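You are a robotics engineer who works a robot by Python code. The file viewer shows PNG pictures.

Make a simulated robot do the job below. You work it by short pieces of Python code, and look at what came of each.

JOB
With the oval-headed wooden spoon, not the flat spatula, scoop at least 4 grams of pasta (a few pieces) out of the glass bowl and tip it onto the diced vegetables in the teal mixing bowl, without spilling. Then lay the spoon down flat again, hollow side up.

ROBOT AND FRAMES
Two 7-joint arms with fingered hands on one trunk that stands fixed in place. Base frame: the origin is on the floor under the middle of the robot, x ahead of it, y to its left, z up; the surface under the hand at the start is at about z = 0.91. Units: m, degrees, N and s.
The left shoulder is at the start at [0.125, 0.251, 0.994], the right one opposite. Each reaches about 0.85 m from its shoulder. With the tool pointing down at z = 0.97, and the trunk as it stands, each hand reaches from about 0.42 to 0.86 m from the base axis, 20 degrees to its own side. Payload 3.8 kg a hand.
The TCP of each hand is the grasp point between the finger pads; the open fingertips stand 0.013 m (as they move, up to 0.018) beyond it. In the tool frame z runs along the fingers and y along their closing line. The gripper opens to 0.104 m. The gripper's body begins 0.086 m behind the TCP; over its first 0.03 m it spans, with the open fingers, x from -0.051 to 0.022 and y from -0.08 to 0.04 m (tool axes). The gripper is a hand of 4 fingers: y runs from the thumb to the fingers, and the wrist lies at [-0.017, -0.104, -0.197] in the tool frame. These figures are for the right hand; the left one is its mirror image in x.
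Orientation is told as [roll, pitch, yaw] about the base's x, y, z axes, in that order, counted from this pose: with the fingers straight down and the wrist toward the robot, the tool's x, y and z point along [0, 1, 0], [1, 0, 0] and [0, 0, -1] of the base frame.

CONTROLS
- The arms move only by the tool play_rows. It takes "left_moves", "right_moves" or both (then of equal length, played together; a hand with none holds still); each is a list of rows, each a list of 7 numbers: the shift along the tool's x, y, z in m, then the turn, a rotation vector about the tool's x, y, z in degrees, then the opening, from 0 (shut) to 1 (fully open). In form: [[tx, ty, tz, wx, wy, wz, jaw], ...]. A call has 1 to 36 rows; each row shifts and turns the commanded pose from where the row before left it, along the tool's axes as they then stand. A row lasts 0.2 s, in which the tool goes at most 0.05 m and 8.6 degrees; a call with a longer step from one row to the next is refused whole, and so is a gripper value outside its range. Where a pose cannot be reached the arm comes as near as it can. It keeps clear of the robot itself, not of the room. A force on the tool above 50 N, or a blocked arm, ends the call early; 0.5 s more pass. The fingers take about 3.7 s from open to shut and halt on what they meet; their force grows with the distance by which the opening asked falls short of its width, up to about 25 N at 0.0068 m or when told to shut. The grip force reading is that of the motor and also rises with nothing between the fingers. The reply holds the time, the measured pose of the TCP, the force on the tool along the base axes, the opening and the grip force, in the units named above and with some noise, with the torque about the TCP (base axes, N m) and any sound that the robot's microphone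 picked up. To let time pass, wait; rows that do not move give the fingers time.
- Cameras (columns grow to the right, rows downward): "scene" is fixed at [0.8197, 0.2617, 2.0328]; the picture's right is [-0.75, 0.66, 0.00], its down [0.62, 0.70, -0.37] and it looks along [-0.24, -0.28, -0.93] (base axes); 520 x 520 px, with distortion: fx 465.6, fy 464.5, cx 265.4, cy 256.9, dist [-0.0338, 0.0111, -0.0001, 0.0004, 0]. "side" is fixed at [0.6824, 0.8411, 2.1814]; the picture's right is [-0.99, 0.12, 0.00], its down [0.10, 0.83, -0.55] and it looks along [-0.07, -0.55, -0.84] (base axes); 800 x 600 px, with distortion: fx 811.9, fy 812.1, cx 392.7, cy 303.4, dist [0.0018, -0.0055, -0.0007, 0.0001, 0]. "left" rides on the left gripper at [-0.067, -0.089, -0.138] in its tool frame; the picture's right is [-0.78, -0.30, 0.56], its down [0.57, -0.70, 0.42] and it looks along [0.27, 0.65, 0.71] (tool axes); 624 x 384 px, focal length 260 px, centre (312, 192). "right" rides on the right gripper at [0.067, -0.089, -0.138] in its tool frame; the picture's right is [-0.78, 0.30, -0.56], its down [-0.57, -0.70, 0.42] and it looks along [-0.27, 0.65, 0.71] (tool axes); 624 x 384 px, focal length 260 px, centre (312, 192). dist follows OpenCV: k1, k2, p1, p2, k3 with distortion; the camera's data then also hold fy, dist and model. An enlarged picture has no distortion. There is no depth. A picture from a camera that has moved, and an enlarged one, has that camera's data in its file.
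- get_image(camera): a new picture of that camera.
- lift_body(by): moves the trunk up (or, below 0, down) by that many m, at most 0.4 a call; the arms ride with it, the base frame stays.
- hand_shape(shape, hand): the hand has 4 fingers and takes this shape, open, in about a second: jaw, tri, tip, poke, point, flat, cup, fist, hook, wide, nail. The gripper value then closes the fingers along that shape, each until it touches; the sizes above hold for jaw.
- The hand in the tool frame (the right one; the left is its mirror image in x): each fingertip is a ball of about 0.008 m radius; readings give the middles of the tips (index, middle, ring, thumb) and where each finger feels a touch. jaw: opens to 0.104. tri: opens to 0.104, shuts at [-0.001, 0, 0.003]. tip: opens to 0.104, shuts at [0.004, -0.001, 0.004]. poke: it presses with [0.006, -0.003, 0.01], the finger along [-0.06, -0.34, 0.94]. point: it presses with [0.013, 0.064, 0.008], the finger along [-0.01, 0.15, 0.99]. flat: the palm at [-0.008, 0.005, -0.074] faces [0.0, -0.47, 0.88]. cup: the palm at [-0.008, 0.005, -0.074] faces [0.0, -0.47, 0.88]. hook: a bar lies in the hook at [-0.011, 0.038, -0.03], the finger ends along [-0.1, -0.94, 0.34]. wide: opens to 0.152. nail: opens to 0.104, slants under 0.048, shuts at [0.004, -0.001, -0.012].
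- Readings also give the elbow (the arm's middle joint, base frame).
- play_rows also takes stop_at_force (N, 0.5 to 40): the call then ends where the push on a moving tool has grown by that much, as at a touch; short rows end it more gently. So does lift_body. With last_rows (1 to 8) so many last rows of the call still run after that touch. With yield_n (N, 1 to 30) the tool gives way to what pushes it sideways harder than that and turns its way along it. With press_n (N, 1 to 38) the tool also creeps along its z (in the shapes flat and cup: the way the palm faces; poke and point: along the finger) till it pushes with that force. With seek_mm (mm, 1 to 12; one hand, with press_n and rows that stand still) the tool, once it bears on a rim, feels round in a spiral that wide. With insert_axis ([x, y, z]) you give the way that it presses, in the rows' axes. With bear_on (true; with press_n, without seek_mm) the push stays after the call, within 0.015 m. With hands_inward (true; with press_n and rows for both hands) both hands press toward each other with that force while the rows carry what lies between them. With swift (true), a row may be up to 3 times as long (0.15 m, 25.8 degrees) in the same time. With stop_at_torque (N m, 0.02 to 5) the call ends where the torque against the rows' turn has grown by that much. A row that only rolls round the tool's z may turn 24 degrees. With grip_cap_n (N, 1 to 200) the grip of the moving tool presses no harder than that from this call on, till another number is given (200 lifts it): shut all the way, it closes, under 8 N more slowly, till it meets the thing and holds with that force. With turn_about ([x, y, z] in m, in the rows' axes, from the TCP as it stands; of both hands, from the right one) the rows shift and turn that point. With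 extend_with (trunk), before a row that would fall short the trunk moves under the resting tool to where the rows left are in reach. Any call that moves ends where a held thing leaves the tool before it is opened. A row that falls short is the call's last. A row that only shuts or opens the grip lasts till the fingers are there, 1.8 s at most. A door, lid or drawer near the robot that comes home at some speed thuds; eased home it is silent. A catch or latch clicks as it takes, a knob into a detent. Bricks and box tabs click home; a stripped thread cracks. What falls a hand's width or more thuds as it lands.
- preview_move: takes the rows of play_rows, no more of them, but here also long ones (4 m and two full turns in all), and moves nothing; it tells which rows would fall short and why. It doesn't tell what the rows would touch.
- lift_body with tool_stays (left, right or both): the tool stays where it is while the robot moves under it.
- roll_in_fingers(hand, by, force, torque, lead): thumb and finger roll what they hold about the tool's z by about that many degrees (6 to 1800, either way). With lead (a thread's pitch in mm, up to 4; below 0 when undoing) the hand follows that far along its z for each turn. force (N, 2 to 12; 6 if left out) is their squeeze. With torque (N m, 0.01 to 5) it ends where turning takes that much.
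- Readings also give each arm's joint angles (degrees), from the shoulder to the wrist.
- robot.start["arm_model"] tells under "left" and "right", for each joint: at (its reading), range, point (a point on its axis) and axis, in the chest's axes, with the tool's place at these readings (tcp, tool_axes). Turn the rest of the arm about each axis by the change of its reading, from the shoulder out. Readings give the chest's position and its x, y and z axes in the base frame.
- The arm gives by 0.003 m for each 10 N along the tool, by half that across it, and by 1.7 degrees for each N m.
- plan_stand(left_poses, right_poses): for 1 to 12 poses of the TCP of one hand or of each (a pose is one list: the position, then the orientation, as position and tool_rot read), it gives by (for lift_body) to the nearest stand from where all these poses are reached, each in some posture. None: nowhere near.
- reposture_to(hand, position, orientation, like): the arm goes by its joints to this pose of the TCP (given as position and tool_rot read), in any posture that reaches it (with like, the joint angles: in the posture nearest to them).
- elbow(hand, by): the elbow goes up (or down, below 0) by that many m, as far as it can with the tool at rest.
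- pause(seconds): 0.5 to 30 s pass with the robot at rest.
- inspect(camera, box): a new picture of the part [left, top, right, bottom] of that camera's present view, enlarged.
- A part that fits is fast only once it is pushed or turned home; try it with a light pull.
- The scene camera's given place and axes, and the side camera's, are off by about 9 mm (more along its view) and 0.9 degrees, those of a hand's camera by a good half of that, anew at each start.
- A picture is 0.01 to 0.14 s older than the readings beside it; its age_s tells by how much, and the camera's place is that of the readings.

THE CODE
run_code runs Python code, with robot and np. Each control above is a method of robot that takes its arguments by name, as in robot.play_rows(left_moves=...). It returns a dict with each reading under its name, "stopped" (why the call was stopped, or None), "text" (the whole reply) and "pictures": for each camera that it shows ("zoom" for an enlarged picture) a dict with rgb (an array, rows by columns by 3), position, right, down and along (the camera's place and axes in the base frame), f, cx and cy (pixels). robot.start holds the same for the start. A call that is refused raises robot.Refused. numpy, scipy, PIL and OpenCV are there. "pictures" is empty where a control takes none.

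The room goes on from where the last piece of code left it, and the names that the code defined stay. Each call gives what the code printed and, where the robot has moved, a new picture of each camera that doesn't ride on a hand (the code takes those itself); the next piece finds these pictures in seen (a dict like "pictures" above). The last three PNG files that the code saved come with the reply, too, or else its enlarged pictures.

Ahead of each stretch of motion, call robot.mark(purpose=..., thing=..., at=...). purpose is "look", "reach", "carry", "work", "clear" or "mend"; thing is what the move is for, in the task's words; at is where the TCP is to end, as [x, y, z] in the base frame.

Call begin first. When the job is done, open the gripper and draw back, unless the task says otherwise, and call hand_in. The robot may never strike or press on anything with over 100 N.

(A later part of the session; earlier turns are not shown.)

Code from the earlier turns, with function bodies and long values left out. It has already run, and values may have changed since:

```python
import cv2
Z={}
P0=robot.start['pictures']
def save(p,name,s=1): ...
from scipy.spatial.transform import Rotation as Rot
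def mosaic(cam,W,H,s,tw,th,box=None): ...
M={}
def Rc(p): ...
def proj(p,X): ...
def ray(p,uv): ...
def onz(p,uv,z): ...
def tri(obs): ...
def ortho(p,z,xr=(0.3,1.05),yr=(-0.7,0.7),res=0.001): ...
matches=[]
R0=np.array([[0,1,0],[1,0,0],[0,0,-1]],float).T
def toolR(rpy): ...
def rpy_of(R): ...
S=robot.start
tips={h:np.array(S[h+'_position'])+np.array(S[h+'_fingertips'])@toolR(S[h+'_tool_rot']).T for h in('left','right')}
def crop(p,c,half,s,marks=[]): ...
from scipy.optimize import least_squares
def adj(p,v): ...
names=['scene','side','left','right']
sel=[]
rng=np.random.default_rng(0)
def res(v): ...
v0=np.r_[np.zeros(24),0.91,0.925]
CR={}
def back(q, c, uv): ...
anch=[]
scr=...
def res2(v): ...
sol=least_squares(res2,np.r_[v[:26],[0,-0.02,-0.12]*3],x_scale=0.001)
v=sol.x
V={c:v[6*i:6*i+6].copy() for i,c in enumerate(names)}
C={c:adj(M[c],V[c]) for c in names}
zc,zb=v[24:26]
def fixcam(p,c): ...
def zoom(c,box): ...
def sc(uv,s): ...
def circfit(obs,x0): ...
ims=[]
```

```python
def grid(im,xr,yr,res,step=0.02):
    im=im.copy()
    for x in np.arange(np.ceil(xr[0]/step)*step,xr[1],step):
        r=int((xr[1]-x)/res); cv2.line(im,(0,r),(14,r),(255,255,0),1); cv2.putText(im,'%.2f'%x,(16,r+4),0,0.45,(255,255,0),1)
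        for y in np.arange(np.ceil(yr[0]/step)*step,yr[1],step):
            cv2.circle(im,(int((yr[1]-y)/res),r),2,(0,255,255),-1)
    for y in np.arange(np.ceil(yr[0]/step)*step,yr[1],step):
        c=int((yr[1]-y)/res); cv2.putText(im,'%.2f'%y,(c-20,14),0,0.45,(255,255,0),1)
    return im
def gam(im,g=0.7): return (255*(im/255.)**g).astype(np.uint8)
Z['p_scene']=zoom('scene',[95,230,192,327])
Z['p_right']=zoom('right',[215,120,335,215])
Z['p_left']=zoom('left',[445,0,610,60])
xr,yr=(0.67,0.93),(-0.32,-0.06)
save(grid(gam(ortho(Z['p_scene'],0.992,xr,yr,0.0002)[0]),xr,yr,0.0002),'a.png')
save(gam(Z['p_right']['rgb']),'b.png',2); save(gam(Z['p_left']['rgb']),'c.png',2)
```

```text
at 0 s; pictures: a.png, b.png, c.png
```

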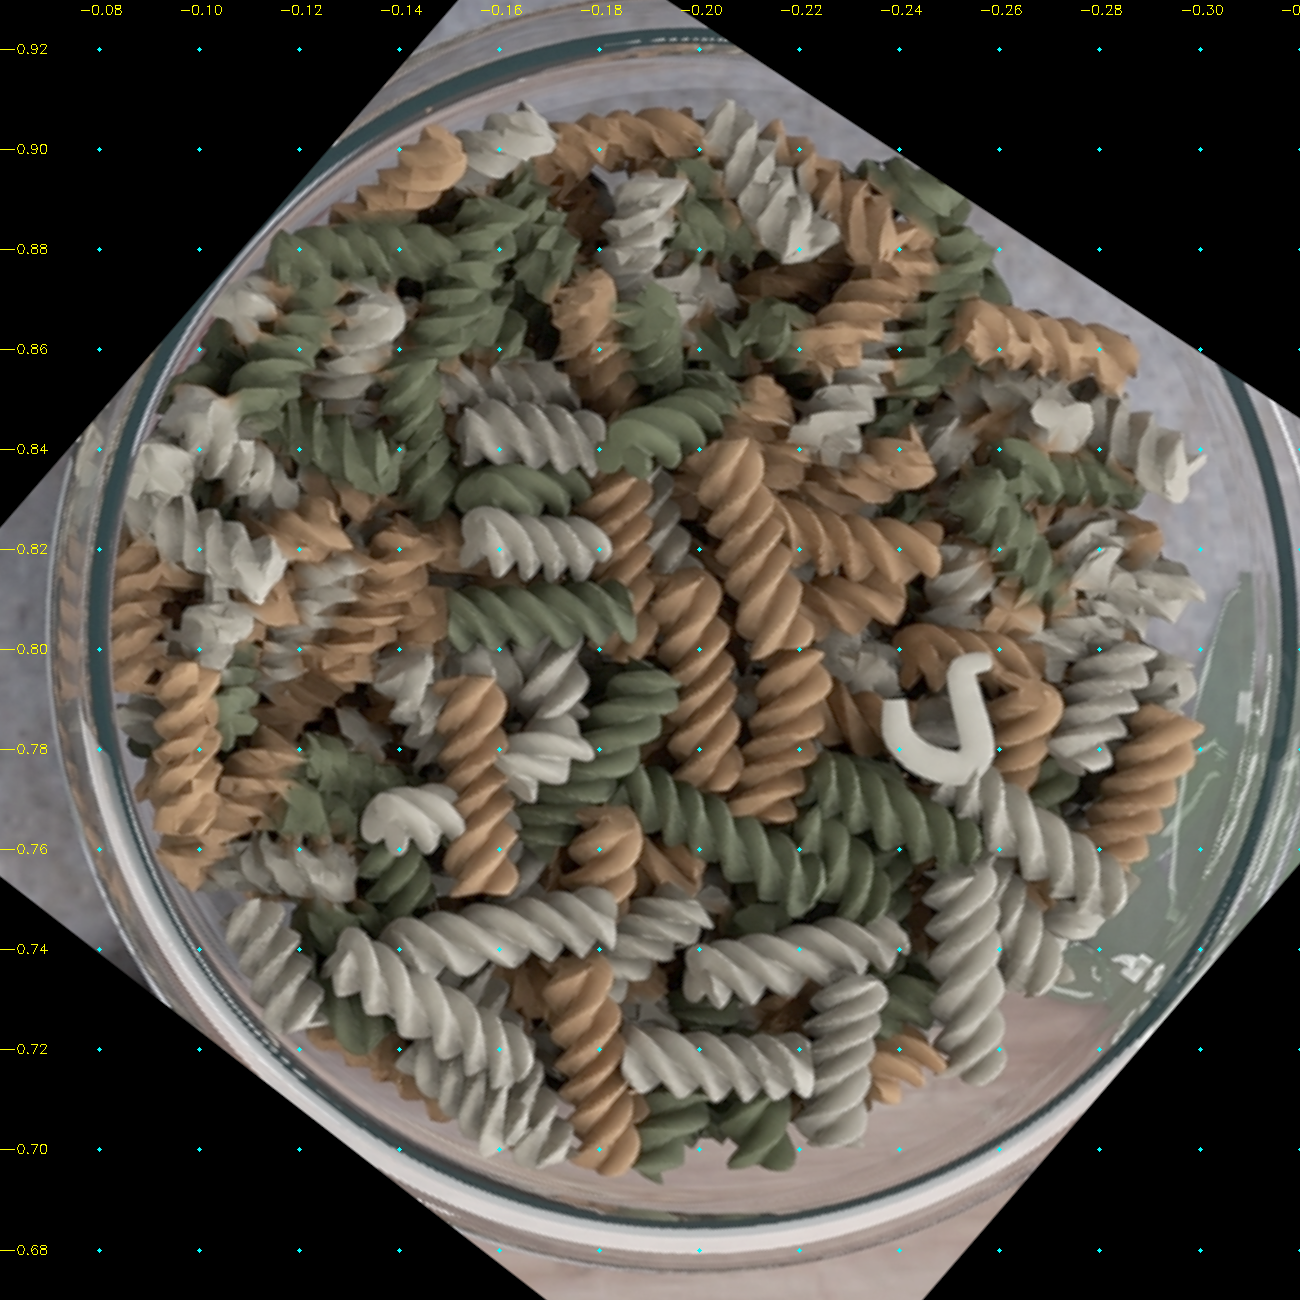

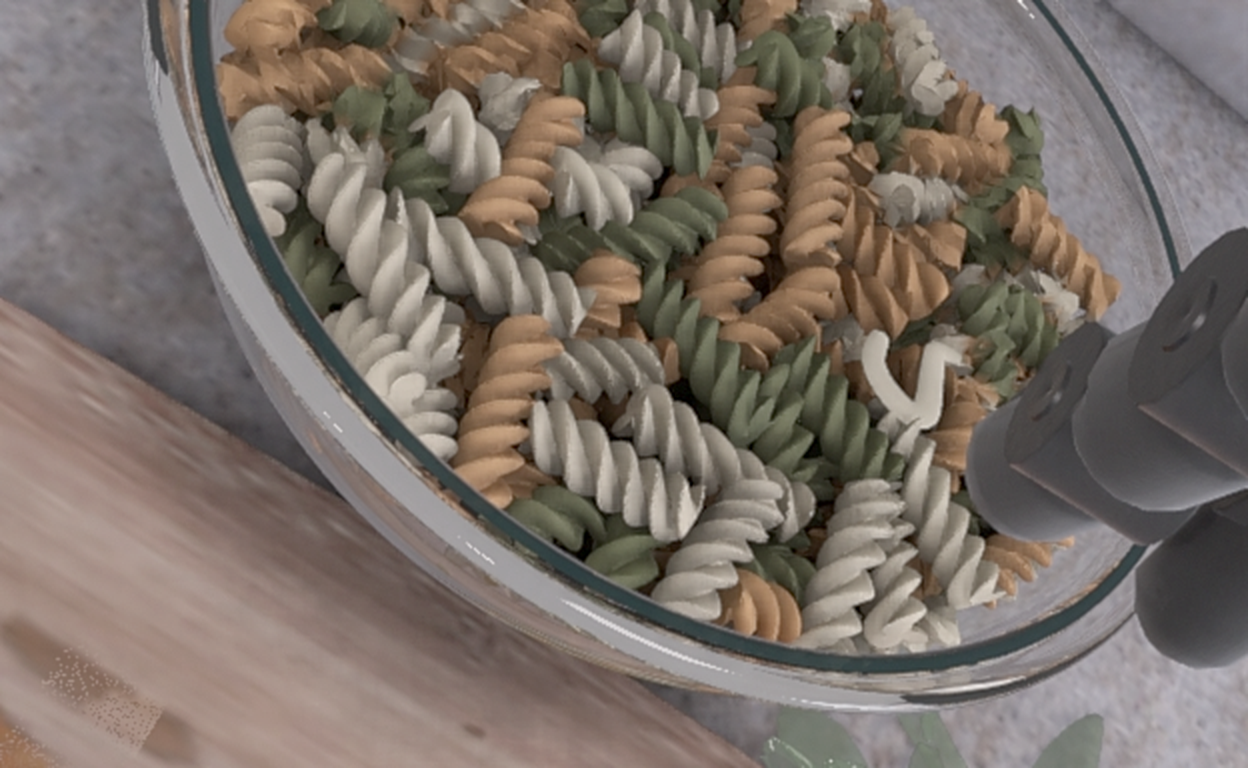

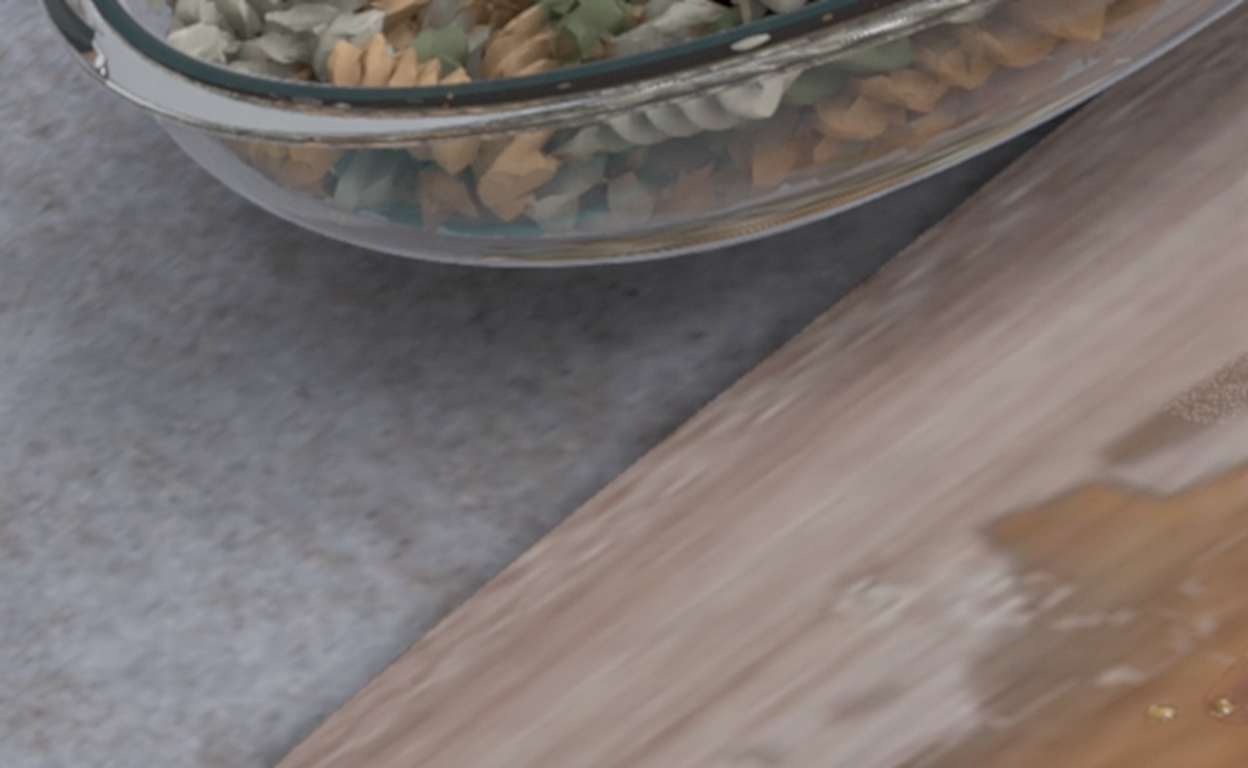

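```python
# spoon frame: origin at the tip, axes = base axes when it lies as now (head toward -y)
def spoonR(yaw,inc,roll=0):
    return (Rot.from_euler('z',yaw,degrees=True)*Rot.from_euler('x',inc,degrees=True)*Rot.from_euler('y',-roll,degrees=True)).as_matrix()
tip0=np.array([0.4803,-0.2138,0.9377]); G=np.array([0.4805,-0.04,0.9395])
def tcp_from_tip(tip,yaw,inc,roll=0,pt=np.zeros(3)):
    R=spoonR(yaw,inc,roll); return np.array(tip)+R@(G-tip0-pt),R@R0
hc=np.array([0,0.041,0])
poses=[tcp_from_tip(tip0,0,0),tcp_from_tip([0.752,-0.15,1.0],5,35),tcp_from_tip([0.758,-0.24,0.978],5,20),tcp_from_tip([0.758,-0.25,1.06],5,0),tcp_from_tip([0.62,0.27,1.065],90,0,0,hc),tcp_from_tip([0.62,0.29,1.01],90,28,70,hc)]
pl=[list(map(float,np.r_[p,rpy_of(R)])) for p,R in poses]
print(np.array(pl))
print(robot.plan_stand(right_poses=pl)['text'])
print(robot.plan_stand(left_poses=pl[:4])['text'])
xr,yr=(0.69,0.86),(-0.30,-0.10); rs=0.0005
zs=np.arange(0.955,1.01,0.001); cost=[]
for z in zs:
    o=[cv2.GaussianBlur(ortho(Z[k],z,xr,yr,rs)[0].astype(np.float32),(0,0),0.8) for k in('p_scene','gb_side','p_right')]
    o=[np.log(a+10) for a in o]; o=[a-np.median(a.reshape(-1,3),axis=0) for a in o]
    c1=cv2.GaussianBlur(np.minimum(np.abs(o[0]-o[1]).sum(2),1.2),(0,0),4); c2=cv2.GaussianBlur(np.minimum(np.abs(o[0]-o[2]).sum(2),1.2),(0,0),4)
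    cost.append(c1+0.5*c2)
Hm=zs[np.argmin(cost,0)]
xs=np.arange(xr[1],xr[0],-rs); ys=np.arange(yr[1],yr[0],-rs); Y,X=np.meshgrid(ys,xs)
uv=proj(Z['p_scene'],np.c_[X.ravel(),Y.ravel(),cv2.GaussianBlur(Hm,(0,0),10).ravel()]).reshape(X.shape+(2,)).astype(np.float32)
tr=cv2.remap(Z['p_scene']['rgb'],uv[...,0],uv[...,1],cv2.INTER_LINEAR)
col=cv2.applyColorMap(np.clip((Hm-0.96)/0.045*255,0,255).astype(np.uint8),cv2.COLORMAP_JET)[...,::-1]
up=lambda a: cv2.resize(np.ascontiguousarray(a),None,fx=2,fy=2)
save(np.hstack([grid(up(gam(tr)),xr,yr,rs/2),grid(up(col),xr,yr,rs/2)]),'a.png')
print(np.round(ys[::20],2)); 
for i in range(0,len(xs),20): print('%.2f'%xs[i],np.round((Hm[i,::20]-0.9)*1000).astype(int))
```

```text
[[  0.4805  -0.04     0.9395   0.       0.       0.    ]
 [  0.7399  -0.0092   1.1012  35.       0.       5.    ]
 [  0.744   -0.0779   1.0391  20.       0.       5.    ]
 [  0.7431  -0.0768   1.0618   0.       0.       5.    ]
 [  0.4872   0.2702   1.0668   0.       0.      90.    ]
 [  0.5031   0.2884   1.0731  57.249  -56.0679  37.7856]]
by: None
by: None
[-0.1  -0.11 -0.12 -0.13 -0.14 -0.15 -0.16 -0.17 -0.18 -0.19 -0.2  -0.21 -0.22 -0.23 -0.24 -0.25 -0.26 -0.27 -0.28 -0.29]
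0.86 [ 60  85  87  84  85  89  81  79  86  92  84  81  92  93  86  87  96  97  96 100]
0.85 [ 88  89  84  82  88  86  83  83  61 100  91  87  85  90  88  98  79  92 109 101]
0.84 [ 89  88  85  91  72  85  92  95 102 102 100  70  89  90  91  85  93  94  91 100]
0.83 [ 59  84  84  74  71  84  96  93  92  91  99  98  92  88  71  98  94  93  84 110]
0.82 [ 92  94  92  87  91  90  99  97  96  90  88  99  96  96  96  80  91  90  92 110]
0.81 [ 85  94  84  83  88  86  95  97  98  97  96  98 109  92  90  89  88  89  91  93]
0.80 [ 68  85  78  83  85  81  96  93  94  92  96  99  98  90 106 102  94  93  94 106]
0.79 [ 93  86  82  72  92  96  94  95  92  97  96  99  97  91 101 100 100  98  97  95]
0.78 [ 87  86  87  84  74  94  99  97  95  84  95  94  88  63 100 101  97 101  95  99]
0.77 [ 90  86  86  86 100  97  95  92  92  93  96  96 100 100  99 100  99  94 102  97]
0.76 [ 56  80  83  86  94  95  96  90  96 103  94  98  97  96  98 100 100  99  97  91]
0.75 [ 70  56  83  86  91  97  97  99  86  95  89  90  95  96  94 100  95  92 100  92]
0.74 [100  92  91 100  99  98  97  96  98  96 100  99  97  80  65  99  96 110  87  85]
0.73 [ 93  98  93 101 101  98 100  95  98  90  96  97 107 101  94  95  95 109  95  76]
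0.72 [103  99  72  89  82 101 100 100  99 101 102 103 105  98  94  93  93  87  71  69]
0.71 [110 107  96  86  76  99  79  67  98  92  92  95 104  98 101  82  85  84  60  55]
0.70 [ 55 110 109  95 100 104  99  96  94  94  92  94 105  88  87  88  64  55  86  81]
0.69 [ 55  55  55 110 109 100 100  72 105  91  89  87  89  91  70  55  92  74  60  81]
at 0 s; pictures: scene, side, a.png
```

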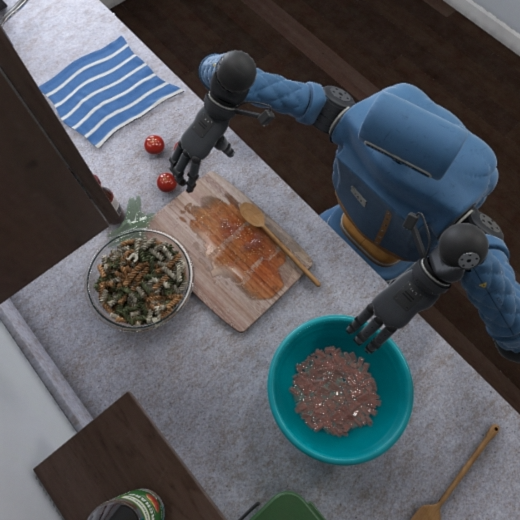

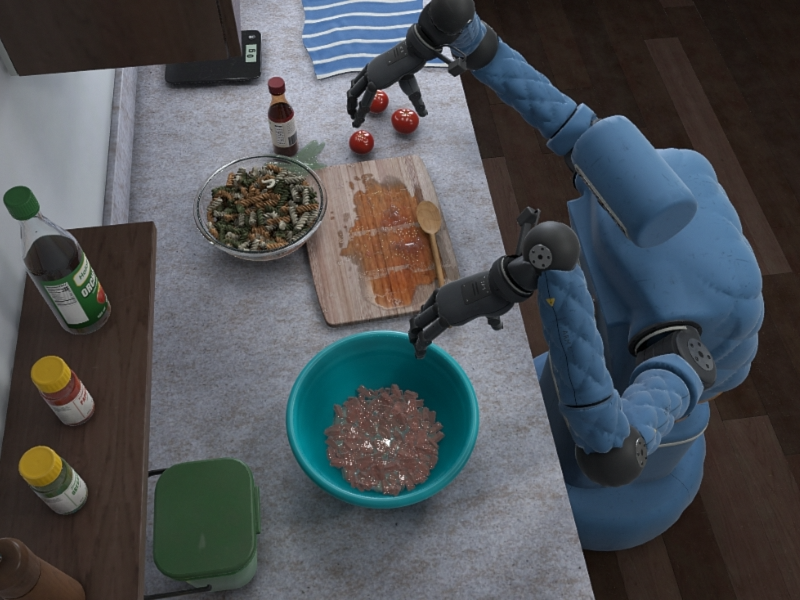

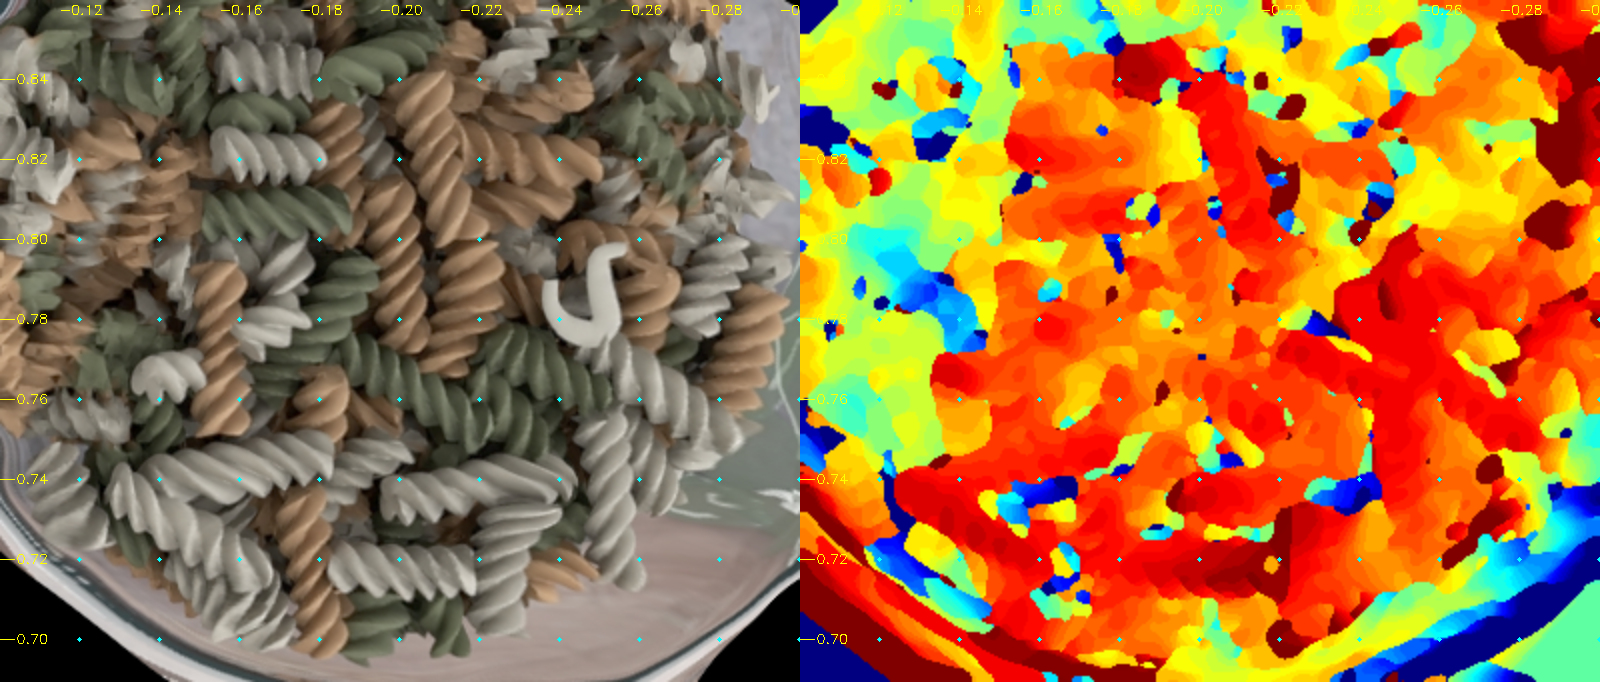

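```python
for p in pl:
    print(np.array(p),'R',robot.plan_stand(right_poses=[p])['text'],'| L',robot.plan_stand(left_poses=[p])['text'])
def rel_row(p0,Ra,p1,Rb,jaw):
    return list(map(float,np.r_[Ra.T@(np.array(p1)-p0),np.degrees(Rot.from_matrix(Ra.T@Rb).as_rotvec()),jaw]))
pc,Rcur=np.array(S['right_position']),toolR(S['right_tool_rot'])
rows=[]
for p,R in poses:
    rows.append(rel_row(pc,Rcur,p,R,0.2)); pc,Rcur=p,R
print(robot.preview_move(right_moves=rows)['text'])
```

```text
[ 0.4805 -0.04    0.9395  0.      0.      0.    ] R by: 0.0 | L by: 0.0
[ 0.7399 -0.0092  1.1012 35.      0.      5.    ] R by: None | L by: None
[ 0.744  -0.0779  1.0391 20.      0.      5.    ] R by: 0.0 | L by: None
[ 0.7431 -0.0768  1.0618  0.      0.      5.    ] R by: None | L by: None
[ 0.4872  0.2702  1.0668  0.      0.     90.    ] R by: None | L by: 0.1
[  0.5031   0.2884   1.0731  57.249  -56.0679  37.7856] R by: 0.0 | L by: 0.0
right hand would fall short: row 5 (row 5: joint 2 at its end (1 is at the shoulder); short by 0.032 m and 6.0 degrees; another posture of the arm reaches the last pose; with extend_with the robot looks for a place from which the rows are in reach)
right fingertips at the last pose, as now bent (base frame): [[0.516, 0.311, 1.128], [0.537, 0.312, 1.118], [0.558, 0.308, 1.107], [0.475, 0.268, 1.024]]
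at 0 s; pictures: scene, side
```

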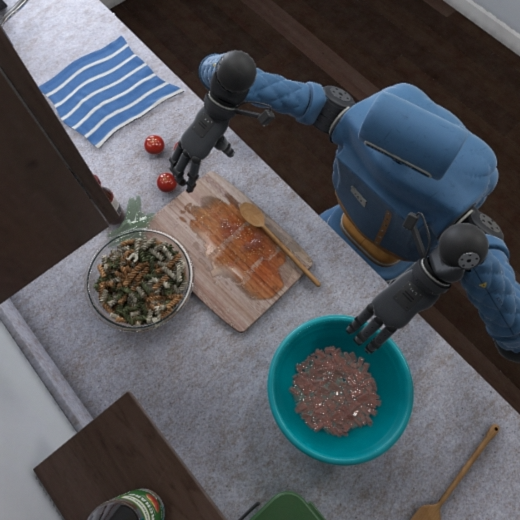

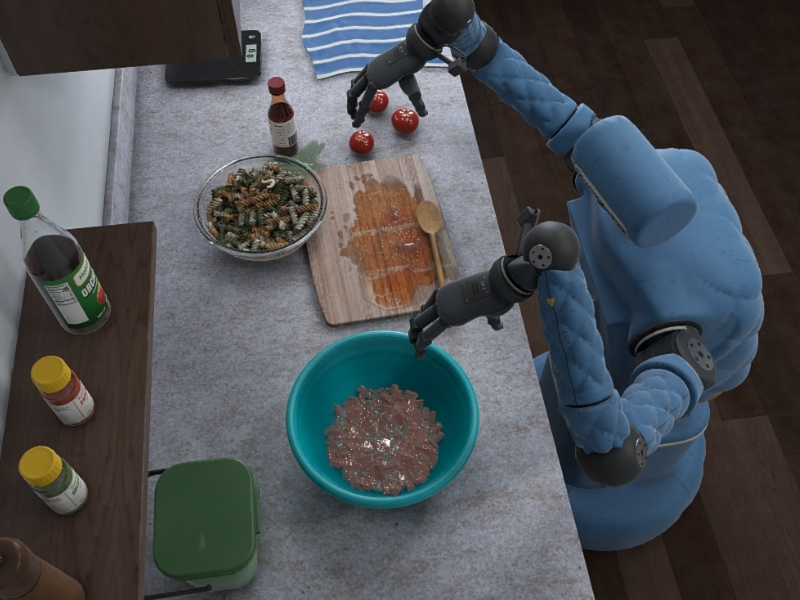

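```python
AM=S['arm_model']; CH=[np.array(S['chest position']),np.array(S['chest axes']).T]
def fk(h,q,ch=None):
    ch=ch or CH
    m=AM[h]; R=np.eye(3); t=np.zeros(3); pts=[]
    for i in range(7):
        p=np.array(m['point'][i]); a=np.array(m['axis'][i]); a=a/np.linalg.norm(a)
        pts.append(R@p+t)
        Ri=Rot.from_rotvec(a*np.radians(q[i]-m['at'][i])).as_matrix()
        t=t+R@(p-Ri@p); R=R@Ri
    P=ch[0]+ch[1]@(R@np.array(m['tcp'])+t); Rt=ch[1]@R@np.array(m['tool_axes']).T
    return P,Rt,ch[0]+np.array(pts)@ch[1].T
print(fk('right',S['right_joint angles']))
def ik(h,p,R,q0,w=2e-4,ch=None):
    rg=np.array(AM[h]['range']); q0=np.clip(q0,rg[:,0]+0.01,rg[:,1]-0.01)
    def f(q):
        P,Rt,_=fk(h,q,ch)
        return np.r_[(P-p)*10,Rot.from_matrix(Rt@R.T).as_rotvec()*2,(q-q0)*w]
    s=least_squares(f,q0,bounds=(rg[:,0],rg[:,1]))
    return s.x,np.linalg.norm(s.fun[:3])*100,np.degrees(np.linalg.norm(s.fun[3:6])/2)
def show(poses,q=None):
    q=np.array(S['right_joint angles']) if q is None else q
    for p,R in poses:
        q,e,er=ik('right',p,R,q); pts=fk('right',q)[2]
        print(np.round(p,3),np.round(q).astype(int),'err %.1f %.1f'%(e,er),'elb',np.round(pts[3],2),'wr',np.round(pts[5],2),'d %.3f'%np.linalg.norm(pts[5]-pts[1]))
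def prev(poses,p0=None,Ra=None,left=None):
    pc,Rcur=(np.array(S['right_position']),toolR(S['right_tool_rot'])) if p0 is None else (p0,Ra)
    rows=[]
    for p,R in poses:
        rows.append(rel_row(pc,Rcur,p,R,0.2)); pc,Rcur=p,R
    kw={}
    if left is not None: kw['left_moves']=[left]+[[0,0,0,0,0,0,1]]*(len(rows)-1)
    return robot.preview_move(right_moves=rows,**kw)['text']
for gy in(-0.04,-0.02):
    G=np.array([0.4805,gy,0.9395])
    poses=[tcp_from_tip(tip0,0,0),tcp_from_tip([0.745,-0.145,1.0],10,33),tcp_from_tip([0.758,-0.24,0.978],10,20),tcp_from_tip([0.758,-0.25,1.05],10,0),tcp_from_tip([0.72,-0.05,1.05],45,0,0,hc),tcp_from_tip([0.66,0.1,1.06],65,0,0,hc),tcp_from_tip([0.62,0.2,1.06],80,0,0,hc),tcp_from_tip([0.61,0.25,1.06],85,0,5,hc),tcp_from_tip([0.615,0.28,1.04],85,10,25,hc),tcp_from_tip([0.62,0.29,1.01],85,28,70,hc)]
    show(poses); print(prev(poses,left=[0.25,-0.03,0,0,0,0,1]))
```

```text
(array([ 0.5466, -0.2254,  1.1709]), array([[-0.0013,  1.0001,  0.0035],
       [ 1.    ,  0.0014, -0.0003],
       [-0.0004,  0.0035, -1.0001]]), array([[ 0.1234, -0.1822,  0.9938],
       [ 0.1234, -0.2512,  0.9938],
       [ 0.191 , -0.3085,  1.0328],
       [ 0.354 , -0.4215,  1.1443],
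       [ 0.3958, -0.3768,  1.223 ],
       [ 0.4414, -0.2422,  1.3671],
       [ 0.4747, -0.2421,  1.3233]]))
[ 0.48 -0.04  0.94] [ 116   21  -71  123   72 -110   94] err 0.0 0.0 elb [ 0.43 -0.34  1.06] wr [ 0.38 -0.06  1.14] d 0.349
[ 0.72  -0.002  1.096] [119   9 -56  50  80 -78  43] err 0.0 0.0 elb [ 0.43 -0.28  1.08] wr [ 0.64 -0.14  1.25] d 0.586
[ 0.73  -0.08   1.039] [116  18 -60  59  76 -82  37] err 0.0 0.0 elb [ 0.43 -0.32  1.06] wr [ 0.64 -0.18  1.22] d 0.569
[ 0.728 -0.079  1.052] [124  10 -69  53  69 -88  31] err 0.0 0.0 elb [ 0.43 -0.28  1.1 ] wr [ 0.63 -0.11  1.25] d 0.582
[0.626 0.044 1.052] [121   6 -62  67  80 -87  17] err 0.0 0.0 elb [ 0.43 -0.26  1.09] wr [ 0.56 -0.04  1.25] d 0.550
[0.54  0.156 1.062] [123  -8 -59  63  86 -86   9] err 0.0 0.0 elb [ 0.42 -0.18  1.1 ] wr [0.51 0.05 1.26] d 0.560
[0.489 0.223 1.062] [124 -19 -56  53  90 -85  -3] err 0.0 0.0 elb [ 0.4  -0.12  1.1 ] wr [0.49 0.12 1.26] d 0.582
[0.478 0.262 1.062] [125 -23 -56  49  92 -79  -8] err 0.0 0.0 elb [ 0.39 -0.1   1.1 ] wr [0.48 0.14 1.25] d 0.589
[0.485 0.291 1.065] [111 -18 -53  61  90 -62  -2] err 0.0 0.0 elb [ 0.42 -0.13  1.04] wr [0.51 0.11 1.19] d 0.565
[0.503 0.299 1.073] [ 71 -21 -41  87  54 -33  14] err 0.0 0.0 elb [ 0.38 -0.12  0.84] wr [0.48 0.08 1.04] d 0.491
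every row is in reach
left fingertips at the last pose, as now bent (base frame): [[0.539, 0.471, 1.17], [0.54, 0.494, 1.169], [0.54, 0.518, 1.173], [0.42, 0.483, 1.172]]
right fingertips at the last pose, as now bent (base frame): [[0.518, 0.32, 1.128], [0.539, 0.319, 1.117], [0.56, 0.313, 1.106], [0.473, 0.281, 1.024]]
[ 0.48 -0.02  0.94] [ 116   17  -71  120   72 -111   95] err 0.0 0.0 elb [ 0.43 -0.32  1.06] wr [ 0.38 -0.04  1.14] d 0.361
[0.717 0.014 1.107] [121   6 -56  47  79 -78  43] err 0.0 0.0 elb [ 0.43 -0.26  1.09] wr [ 0.64 -0.12  1.26] d 0.592
[ 0.727 -0.061  1.046] [117  15 -61  58  76 -82  38] err 0.0 0.0 elb [ 0.43 -0.31  1.07] wr [ 0.64 -0.16  1.22] d 0.571
[ 0.725 -0.059  1.052] [124   8 -69  52  69 -88  32] err 0.0 0.0 elb [ 0.43 -0.27  1.1 ] wr [ 0.62 -0.09  1.25] d 0.584
[0.612 0.058 1.052] [121   5 -62  69  80 -88  20] err 0.0 0.0 elb [ 0.43 -0.25  1.09] wr [ 0.55 -0.03  1.25] d 0.545
[0.522 0.165 1.062] [123  -8 -59  66  86 -86  13] err 0.0 0.0 elb [ 0.42 -0.18  1.1 ] wr [0.49 0.06 1.26] d 0.552
[0.47  0.227 1.062] [124 -19 -57  58  90 -85   1] err 0.0 0.0 elb [ 0.4  -0.12  1.1 ] wr [0.47 0.12 1.26] d 0.572
[0.458 0.263 1.062] [123 -23 -55  54  90 -80  -4] err 0.0 0.0 elb [ 0.39 -0.11  1.09] wr [0.46 0.14 1.25] d 0.579
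[0.465 0.293 1.068] [110 -18 -52  65  86 -63   2] err 0.0 0.0 elb [ 0.42 -0.13  1.03] wr [0.49 0.11 1.2 ] d 0.554
[0.486 0.3   1.082] [ 69 -23 -40  90  49 -35  18] err 0.0 0.0 elb [ 0.37 -0.11  0.84] wr [0.47 0.08 1.05] d 0.480
every row is in reach
left fingertips at the last pose, as now bent (base frame): [[0.539, 0.471, 1.17], [0.54, 0.494, 1.169], [0.54, 0.518, 1.173], [0.42, 0.483, 1.172]]
right fingertips at the last pose, as now bent (base frame): [[0.501, 0.321, 1.137], [0.521, 0.321, 1.127], [0.542, 0.315, 1.116], [0.456, 0.282, 1.033]]
at 0 s; pictures: scene, side
```

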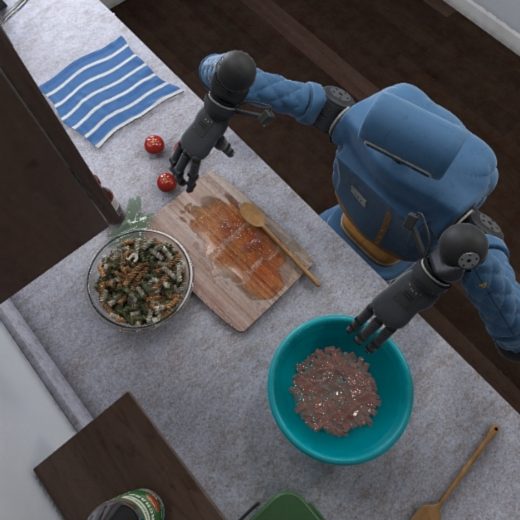

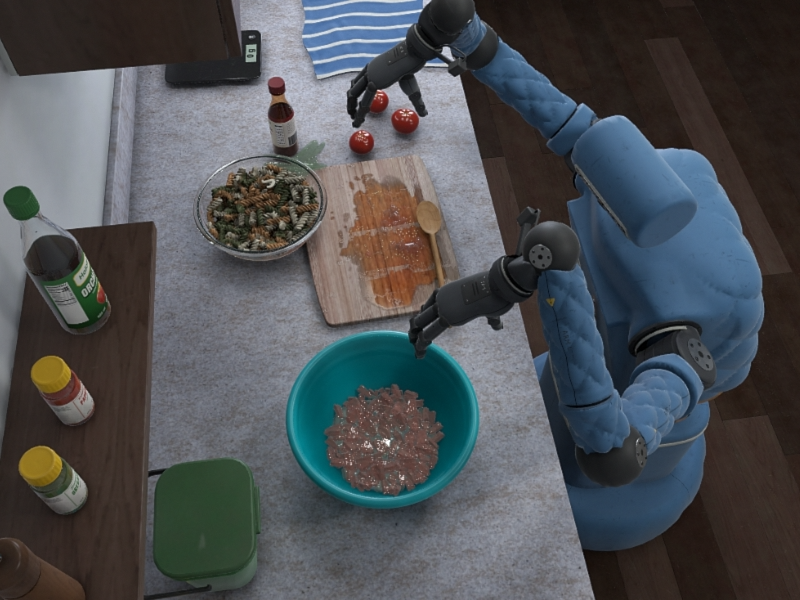

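```python
from scipy.interpolate import PchipInterpolator, CubicSpline
G=np.array([0.4805,-0.03,0.9395])
poses=[tcp_from_tip(tip0,0,0),tcp_from_tip([0.755,-0.135,1.0],5,33),tcp_from_tip([0.758,-0.24,0.98],5,18),tcp_from_tip([0.76,-0.24,1.05],10,0),tcp_from_tip([0.72,-0.05,1.05],45,0,0,hc),tcp_from_tip([0.65,0.1,1.06],65,0,0,hc),tcp_from_tip([0.61,0.22,1.06],80,0,0,hc),tcp_from_tip([0.60,0.265,1.055],85,10,10,hc),tcp_from_tip([0.605,0.285,1.04],85,25,22,hc),tcp_from_tip([0.61,0.295,1.025],85,42,36,hc),tcp_from_tip([0.615,0.295,1.02],85,58,48,hc)]
show(poses); print(prev(poses,left=[0.23,-0.03,0,0,0,0,1]))
def state(r,h='right'): return np.array(r[h+'_position']),toolR(r[h+'_tool_rot'])
def rows_of(start,ps,jaws):
    pc,Rcur=start; rows=[]
    jaws=np.broadcast_to(jaws,(len(ps),))
    for (p,R),j in zip(ps,jaws):
        rows.append(rel_row(pc,Rcur,p,R,float(j))); pc,Rcur=np.array(p),R
    a=np.array(rows); print('rows',len(rows),'max step %.4f m %.2f deg'%(np.linalg.norm(a[:,:3],axis=1).max(),np.linalg.norm(a[:,3:6],axis=1).max()))
    return rows
def ease(n): 
    t=np.arange(1,n+1)/n; return t*t*(3-2*t)
def bez(Ps,s):
    Ps=[np.array(p,float) for p in Ps]
    while len(Ps)>1: Ps=[a*(1-s)+b*s for a,b in zip(Ps[:-1],Ps[1:])]
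    return Ps[0]
def rep(r,keys=('position','tool_rot','ft_force','torque','grip_width','grasp_force','fingertips','joint angles','elbow')):
    print('stopped',r['stopped'],'clock',r.get('clock'))
    print('\n'.join(l for l in r['text'].split('\n') if not l.startswith('left_') and not l.startswith('chest axes')))
pR,RR=state(S); pL,RL=state(S,'left')
n=16
psR=[(bez([pR,[0.50,-0.07,1.12],[0.4805,-0.03,1.05],[0.4805,-0.03,0.965]],s),R0) for s in ease(n)]
psL=[(bez([pL,[0.485,0.465,1.165]],s),RL) for s in ease(n)]
rowsR=rows_of((pR,RR),psR,np.maximum(0.22,1-np.arange(1,n+1)*0.056)); rowsL=rows_of((pL,RL),psL,1.0)
print(robot.preview_move(right_moves=rowsR,left_moves=rowsL)['text'])
```

```text
[ 0.48 -0.03  0.94] [ 116   19  -71  122   72 -111   95] err 0.0 0.0 elb [ 0.43 -0.33  1.06] wr [ 0.38 -0.05  1.14] d 0.355
[0.742 0.018 1.102] [123   3 -58  40  78 -75  44] err 0.0 0.0 elb [ 0.43 -0.24  1.1 ] wr [ 0.65 -0.11  1.26] d 0.603
[ 0.743 -0.066  1.039] [118  14 -64  55  74 -81  41] err 0.0 0.0 elb [ 0.43 -0.3   1.07] wr [ 0.65 -0.15  1.22] d 0.578
[ 0.728 -0.059  1.052] [125   7 -70  50  70 -87  32] err 0.0 0.0 elb [ 0.43 -0.26  1.11] wr [ 0.63 -0.09  1.25] d 0.587
[0.619 0.051 1.052] [121   6 -63  68  81 -87  19] err 0.0 0.0 elb [ 0.43 -0.26  1.09] wr [ 0.56 -0.03  1.25] d 0.548
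[0.521 0.161 1.062] [123  -7 -60  67  87 -86  13] err 0.0 0.0 elb [ 0.42 -0.19  1.1 ] wr [0.49 0.06 1.26] d 0.549
[0.469 0.245 1.062] [126 -22 -57  52  90 -84  -1] err 0.0 0.0 elb [ 0.39 -0.11  1.11] wr [0.47 0.14 1.26] d 0.584
[0.46  0.277 1.082] [126 -23 -58  45 103 -74  -6] err 0.0 0.0 elb [ 0.39 -0.1   1.11] wr [0.49 0.14 1.25] d 0.596
[0.477 0.296 1.102] [121 -23 -53  41 108 -67  -4] err 0.0 0.0 elb [ 0.4  -0.1   1.08] wr [0.54 0.12 1.22] d 0.601
[0.505 0.303 1.122] [112 -20 -50  46 109 -55   6] err 0.0 0.0 elb [ 0.42 -0.12  1.04] wr [0.57 0.1  1.18] d 0.594
[0.541 0.3   1.142] [107 -17 -50  52 108 -43  21] err 0.0 0.0 elb [ 0.43 -0.14  1.02] wr [0.58 0.08 1.16] d 0.584
every row is in reach
left fingertips at the last pose, as now bent (base frame): [[0.539, 0.451, 1.17], [0.54, 0.474, 1.169], [0.54, 0.498, 1.173], [0.42, 0.463, 1.172]]
right fingertips at the last pose, as now bent (base frame): [[0.571, 0.339, 1.175], [0.584, 0.339, 1.156], [0.598, 0.334, 1.136], [0.497, 0.264, 1.119]]
rows 16 max step 0.0303 m 0.14 deg
rows 16 max step 0.0217 m 0.00 deg
every row is in reach
left fingertips at the last pose, as now bent (base frame): [[0.542, 0.452, 1.164], [0.543, 0.475, 1.163], [0.543, 0.499, 1.167], [0.423, 0.464, 1.166]]
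right fingertips at the last pose, as now bent (base frame): [[0.538, -0.019, 0.963], [0.539, -0.042, 0.963], [0.538, -0.066, 0.967], [0.419, -0.031, 0.965]]
at 0 s; pictures: scene, side
```

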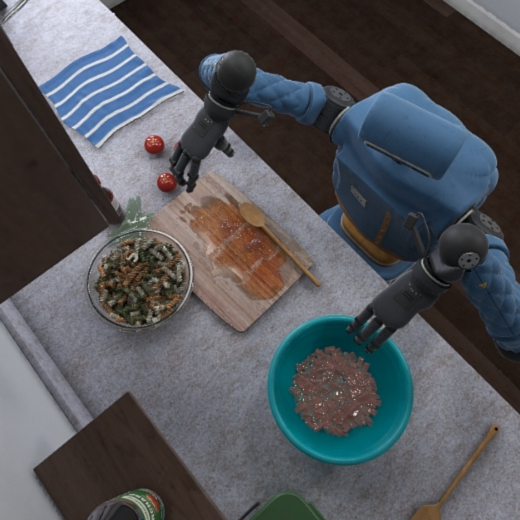

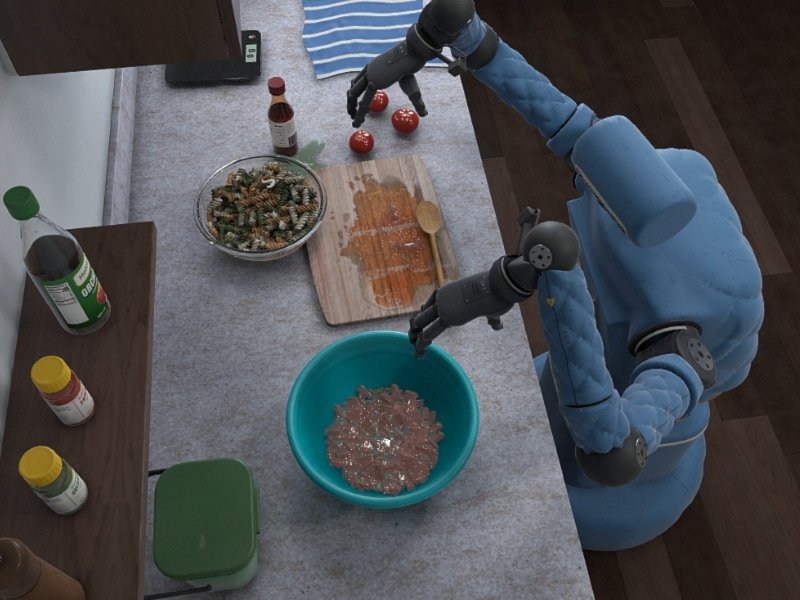

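```python
G=np.array([0.4805,-0.035,0.9395])
psR=[(bez([pR,[0.50,-0.07,1.12],[0.4805,-0.035,1.05],[0.4805,-0.035,0.96]],s),R0) for s in ease(n)]
rowsR=rows_of((pR,RR),psR,np.maximum(0.22,1-np.arange(1,n+1)*0.056))
robot.mark(purpose='reach',thing='oval-headed wooden spoon',at=[0.4805,-0.035,0.94])
r=robot.play_rows(right_moves=rowsR,left_moves=rowsL); print(r['text']); cmd=psR[-1]
def zoom_at(c,X,half,cur=None):
    p=fixcam(cur if cur is not None else (P0[c] if c in('scene','side') else robot.get_image(camera=c)['pictures'][c]),c)
    u=proj(p,X)[0]; H,W=p['rgb'].shape[:2]; hw=half*W/H
    x0=np.clip(u[0]-hw,0,W-2*hw); y0=np.clip(u[1]-half,0,H-2*half)
    return zoom(c,[x0,y0,x0+2*hw,y0+2*half])
a=fixcam(robot.get_image(camera='right')['pictures']['right'],'right'); save(gam(a['rgb']),'a.png',2)
b=zoom_at('side',[0.48,-0.04,0.95],50); save(gam(b['rgb']),'b.png')
```

```text
rows 16 max step 0.0299 m 0.14 deg
clock: 4.4
left_position: [0.483, 0.463, 1.1681]
left_tool_rot: [0.0, 0.1, 0.0]
left_ft_force: [0.2, 0.2, 0.5]
left_torque: [0.01, 0.0, -0.01]
left_grip_width: 0.1036
left_grasp_force: 0.0
left_shape: jaw
left_fingertips: [[-0.0115, 0.0588, 0.003], [0.0106, 0.0601, 0.0047], [0.0344, 0.06, 0.0003], [0.0002, -0.0594, 0.0013]]
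left_joint angles: [149.8, 65.9, -72.0, 83.2, 89.8, -114.0, 17.6]
left_elbow: [0.2329, 0.5337, 1.1062]
right_position: [0.4778, -0.0354, 0.9607]
right_tool_rot: [0.0, 0.1, 0.0]
right_ft_force: [0.3, -0.1, -0.5]
right_torque: [-0.01, -0.02, -0.03]
right_grip_width: 0.0218
right_grasp_force: 0.0
right_shape: jaw
right_fingertips: [[0.0083, 0.0192, 0.0042], [-0.0108, 0.0189, 0.0031], [-0.0303, 0.0198, 0.0], [0.0003, -0.0203, 0.0032]]
right_joint angles: [137.5, 23.4, -87.2, 121.4, 85.6, -93.2, 97.7]
right_elbow: [0.3861, -0.3512, 1.1565]
left joints allow a turn about the tool's z of: [60.0, -30.0]
right joints allow a turn about the tool's z of: [120.0, -230.0]
trunk travel left (down, up): [-0.149, 0.607]
chest position: [0.1109, 0.0014, 0.9979]
chest axes: [[0.9588, -0.0003, -0.2842], [0.0, 1.0, -0.0011], [0.2842, 0.0011, 0.9588]]
at 4 s; pictures: scene, side, a.png, b.png
```

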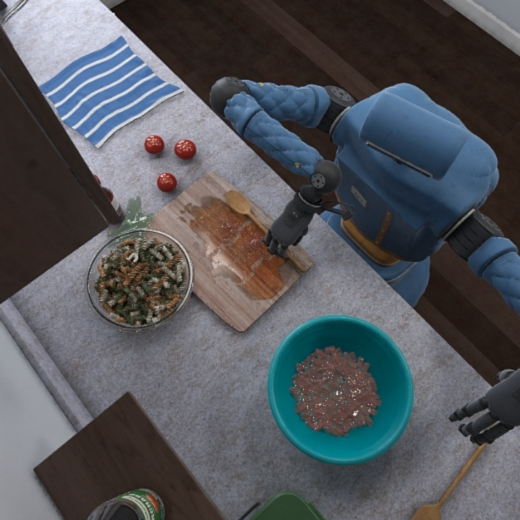

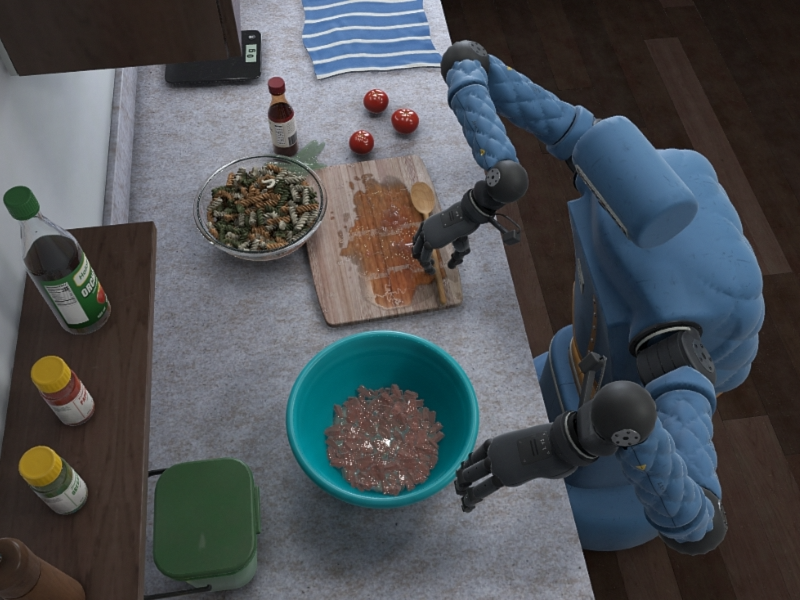

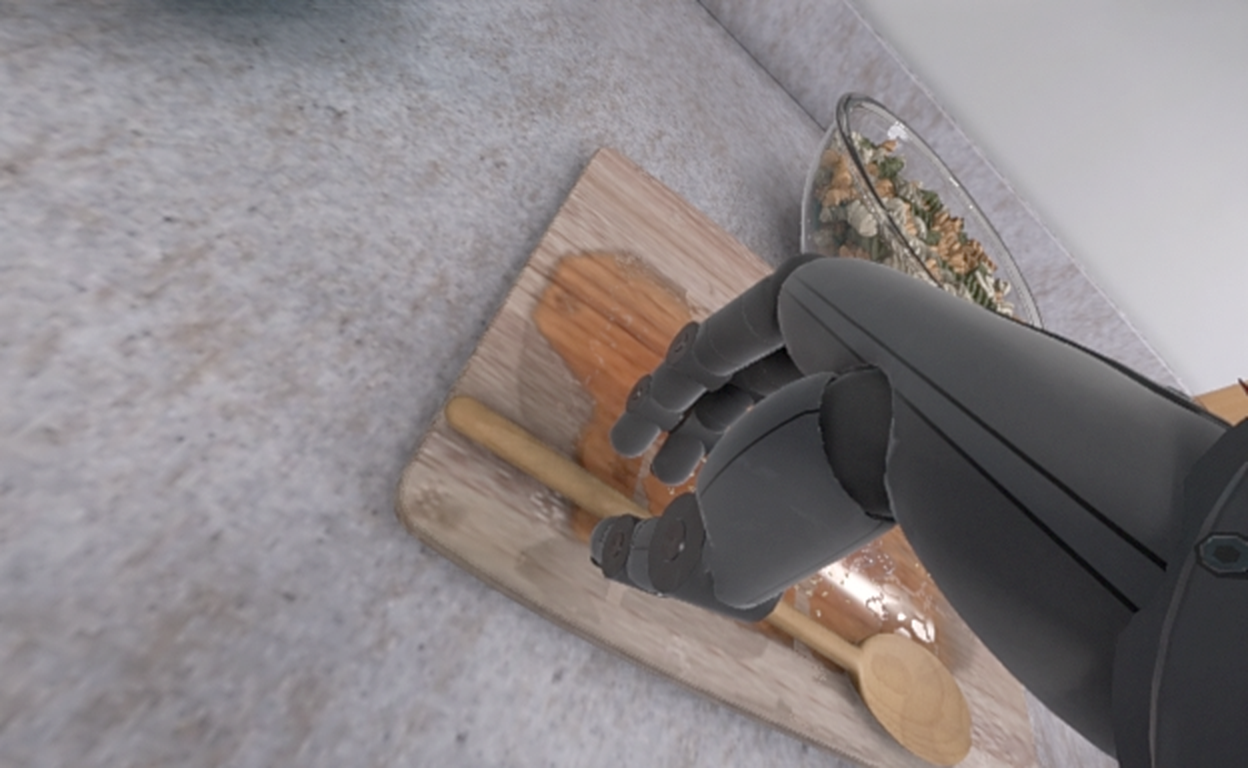

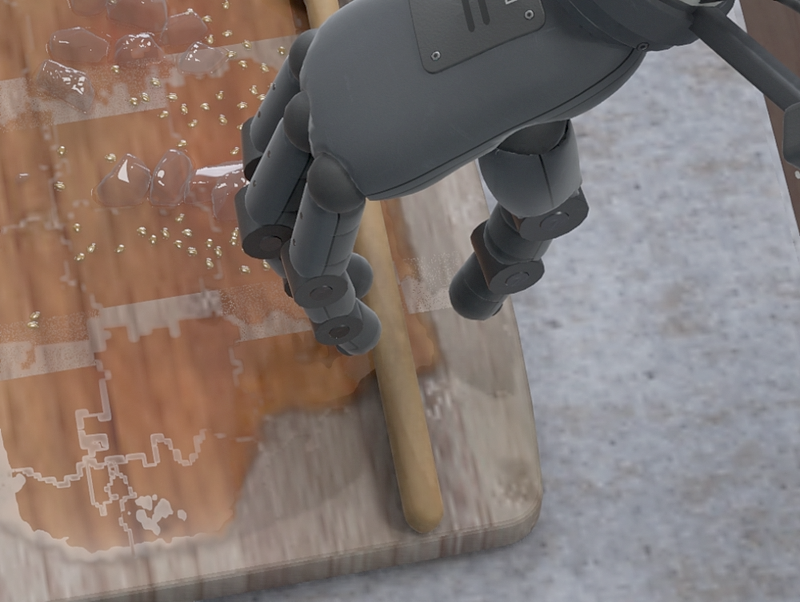

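```python
Z['s_scene']=zoom_at('scene',[0.48,-0.11,0.935],55); Z['s_side']=zoom_at('side',[0.48,-0.11,0.935],72); Z['s_right']=zoom('right',[200,190,510,384])
ims=[]
for k in('s_scene','s_side','s_right'):
    im,_=ortho(Z[k],0.9335,(0.44,0.53),(-0.29,0.06),0.00025); ims.append(grid(im,(0.44,0.53),(-0.29,0.06),0.00025))
save(np.vstack(ims),'a.png')
d=np.abs(cv2.GaussianBlur(seen['side']['rgb'],(0,0),1).astype(int)-cv2.GaussianBlur(P0['side']['rgb'],(0,0),1)).max(2)
save(np.clip(d*5,0,255).astype(np.uint8),'b.png')
Z['wall']=zoom('right',[385,38,535,168]); save(gam(Z['wall']['rgb']),'c.png',2)
```

```text
at 4 s; pictures: a.png, b.png, c.png
```

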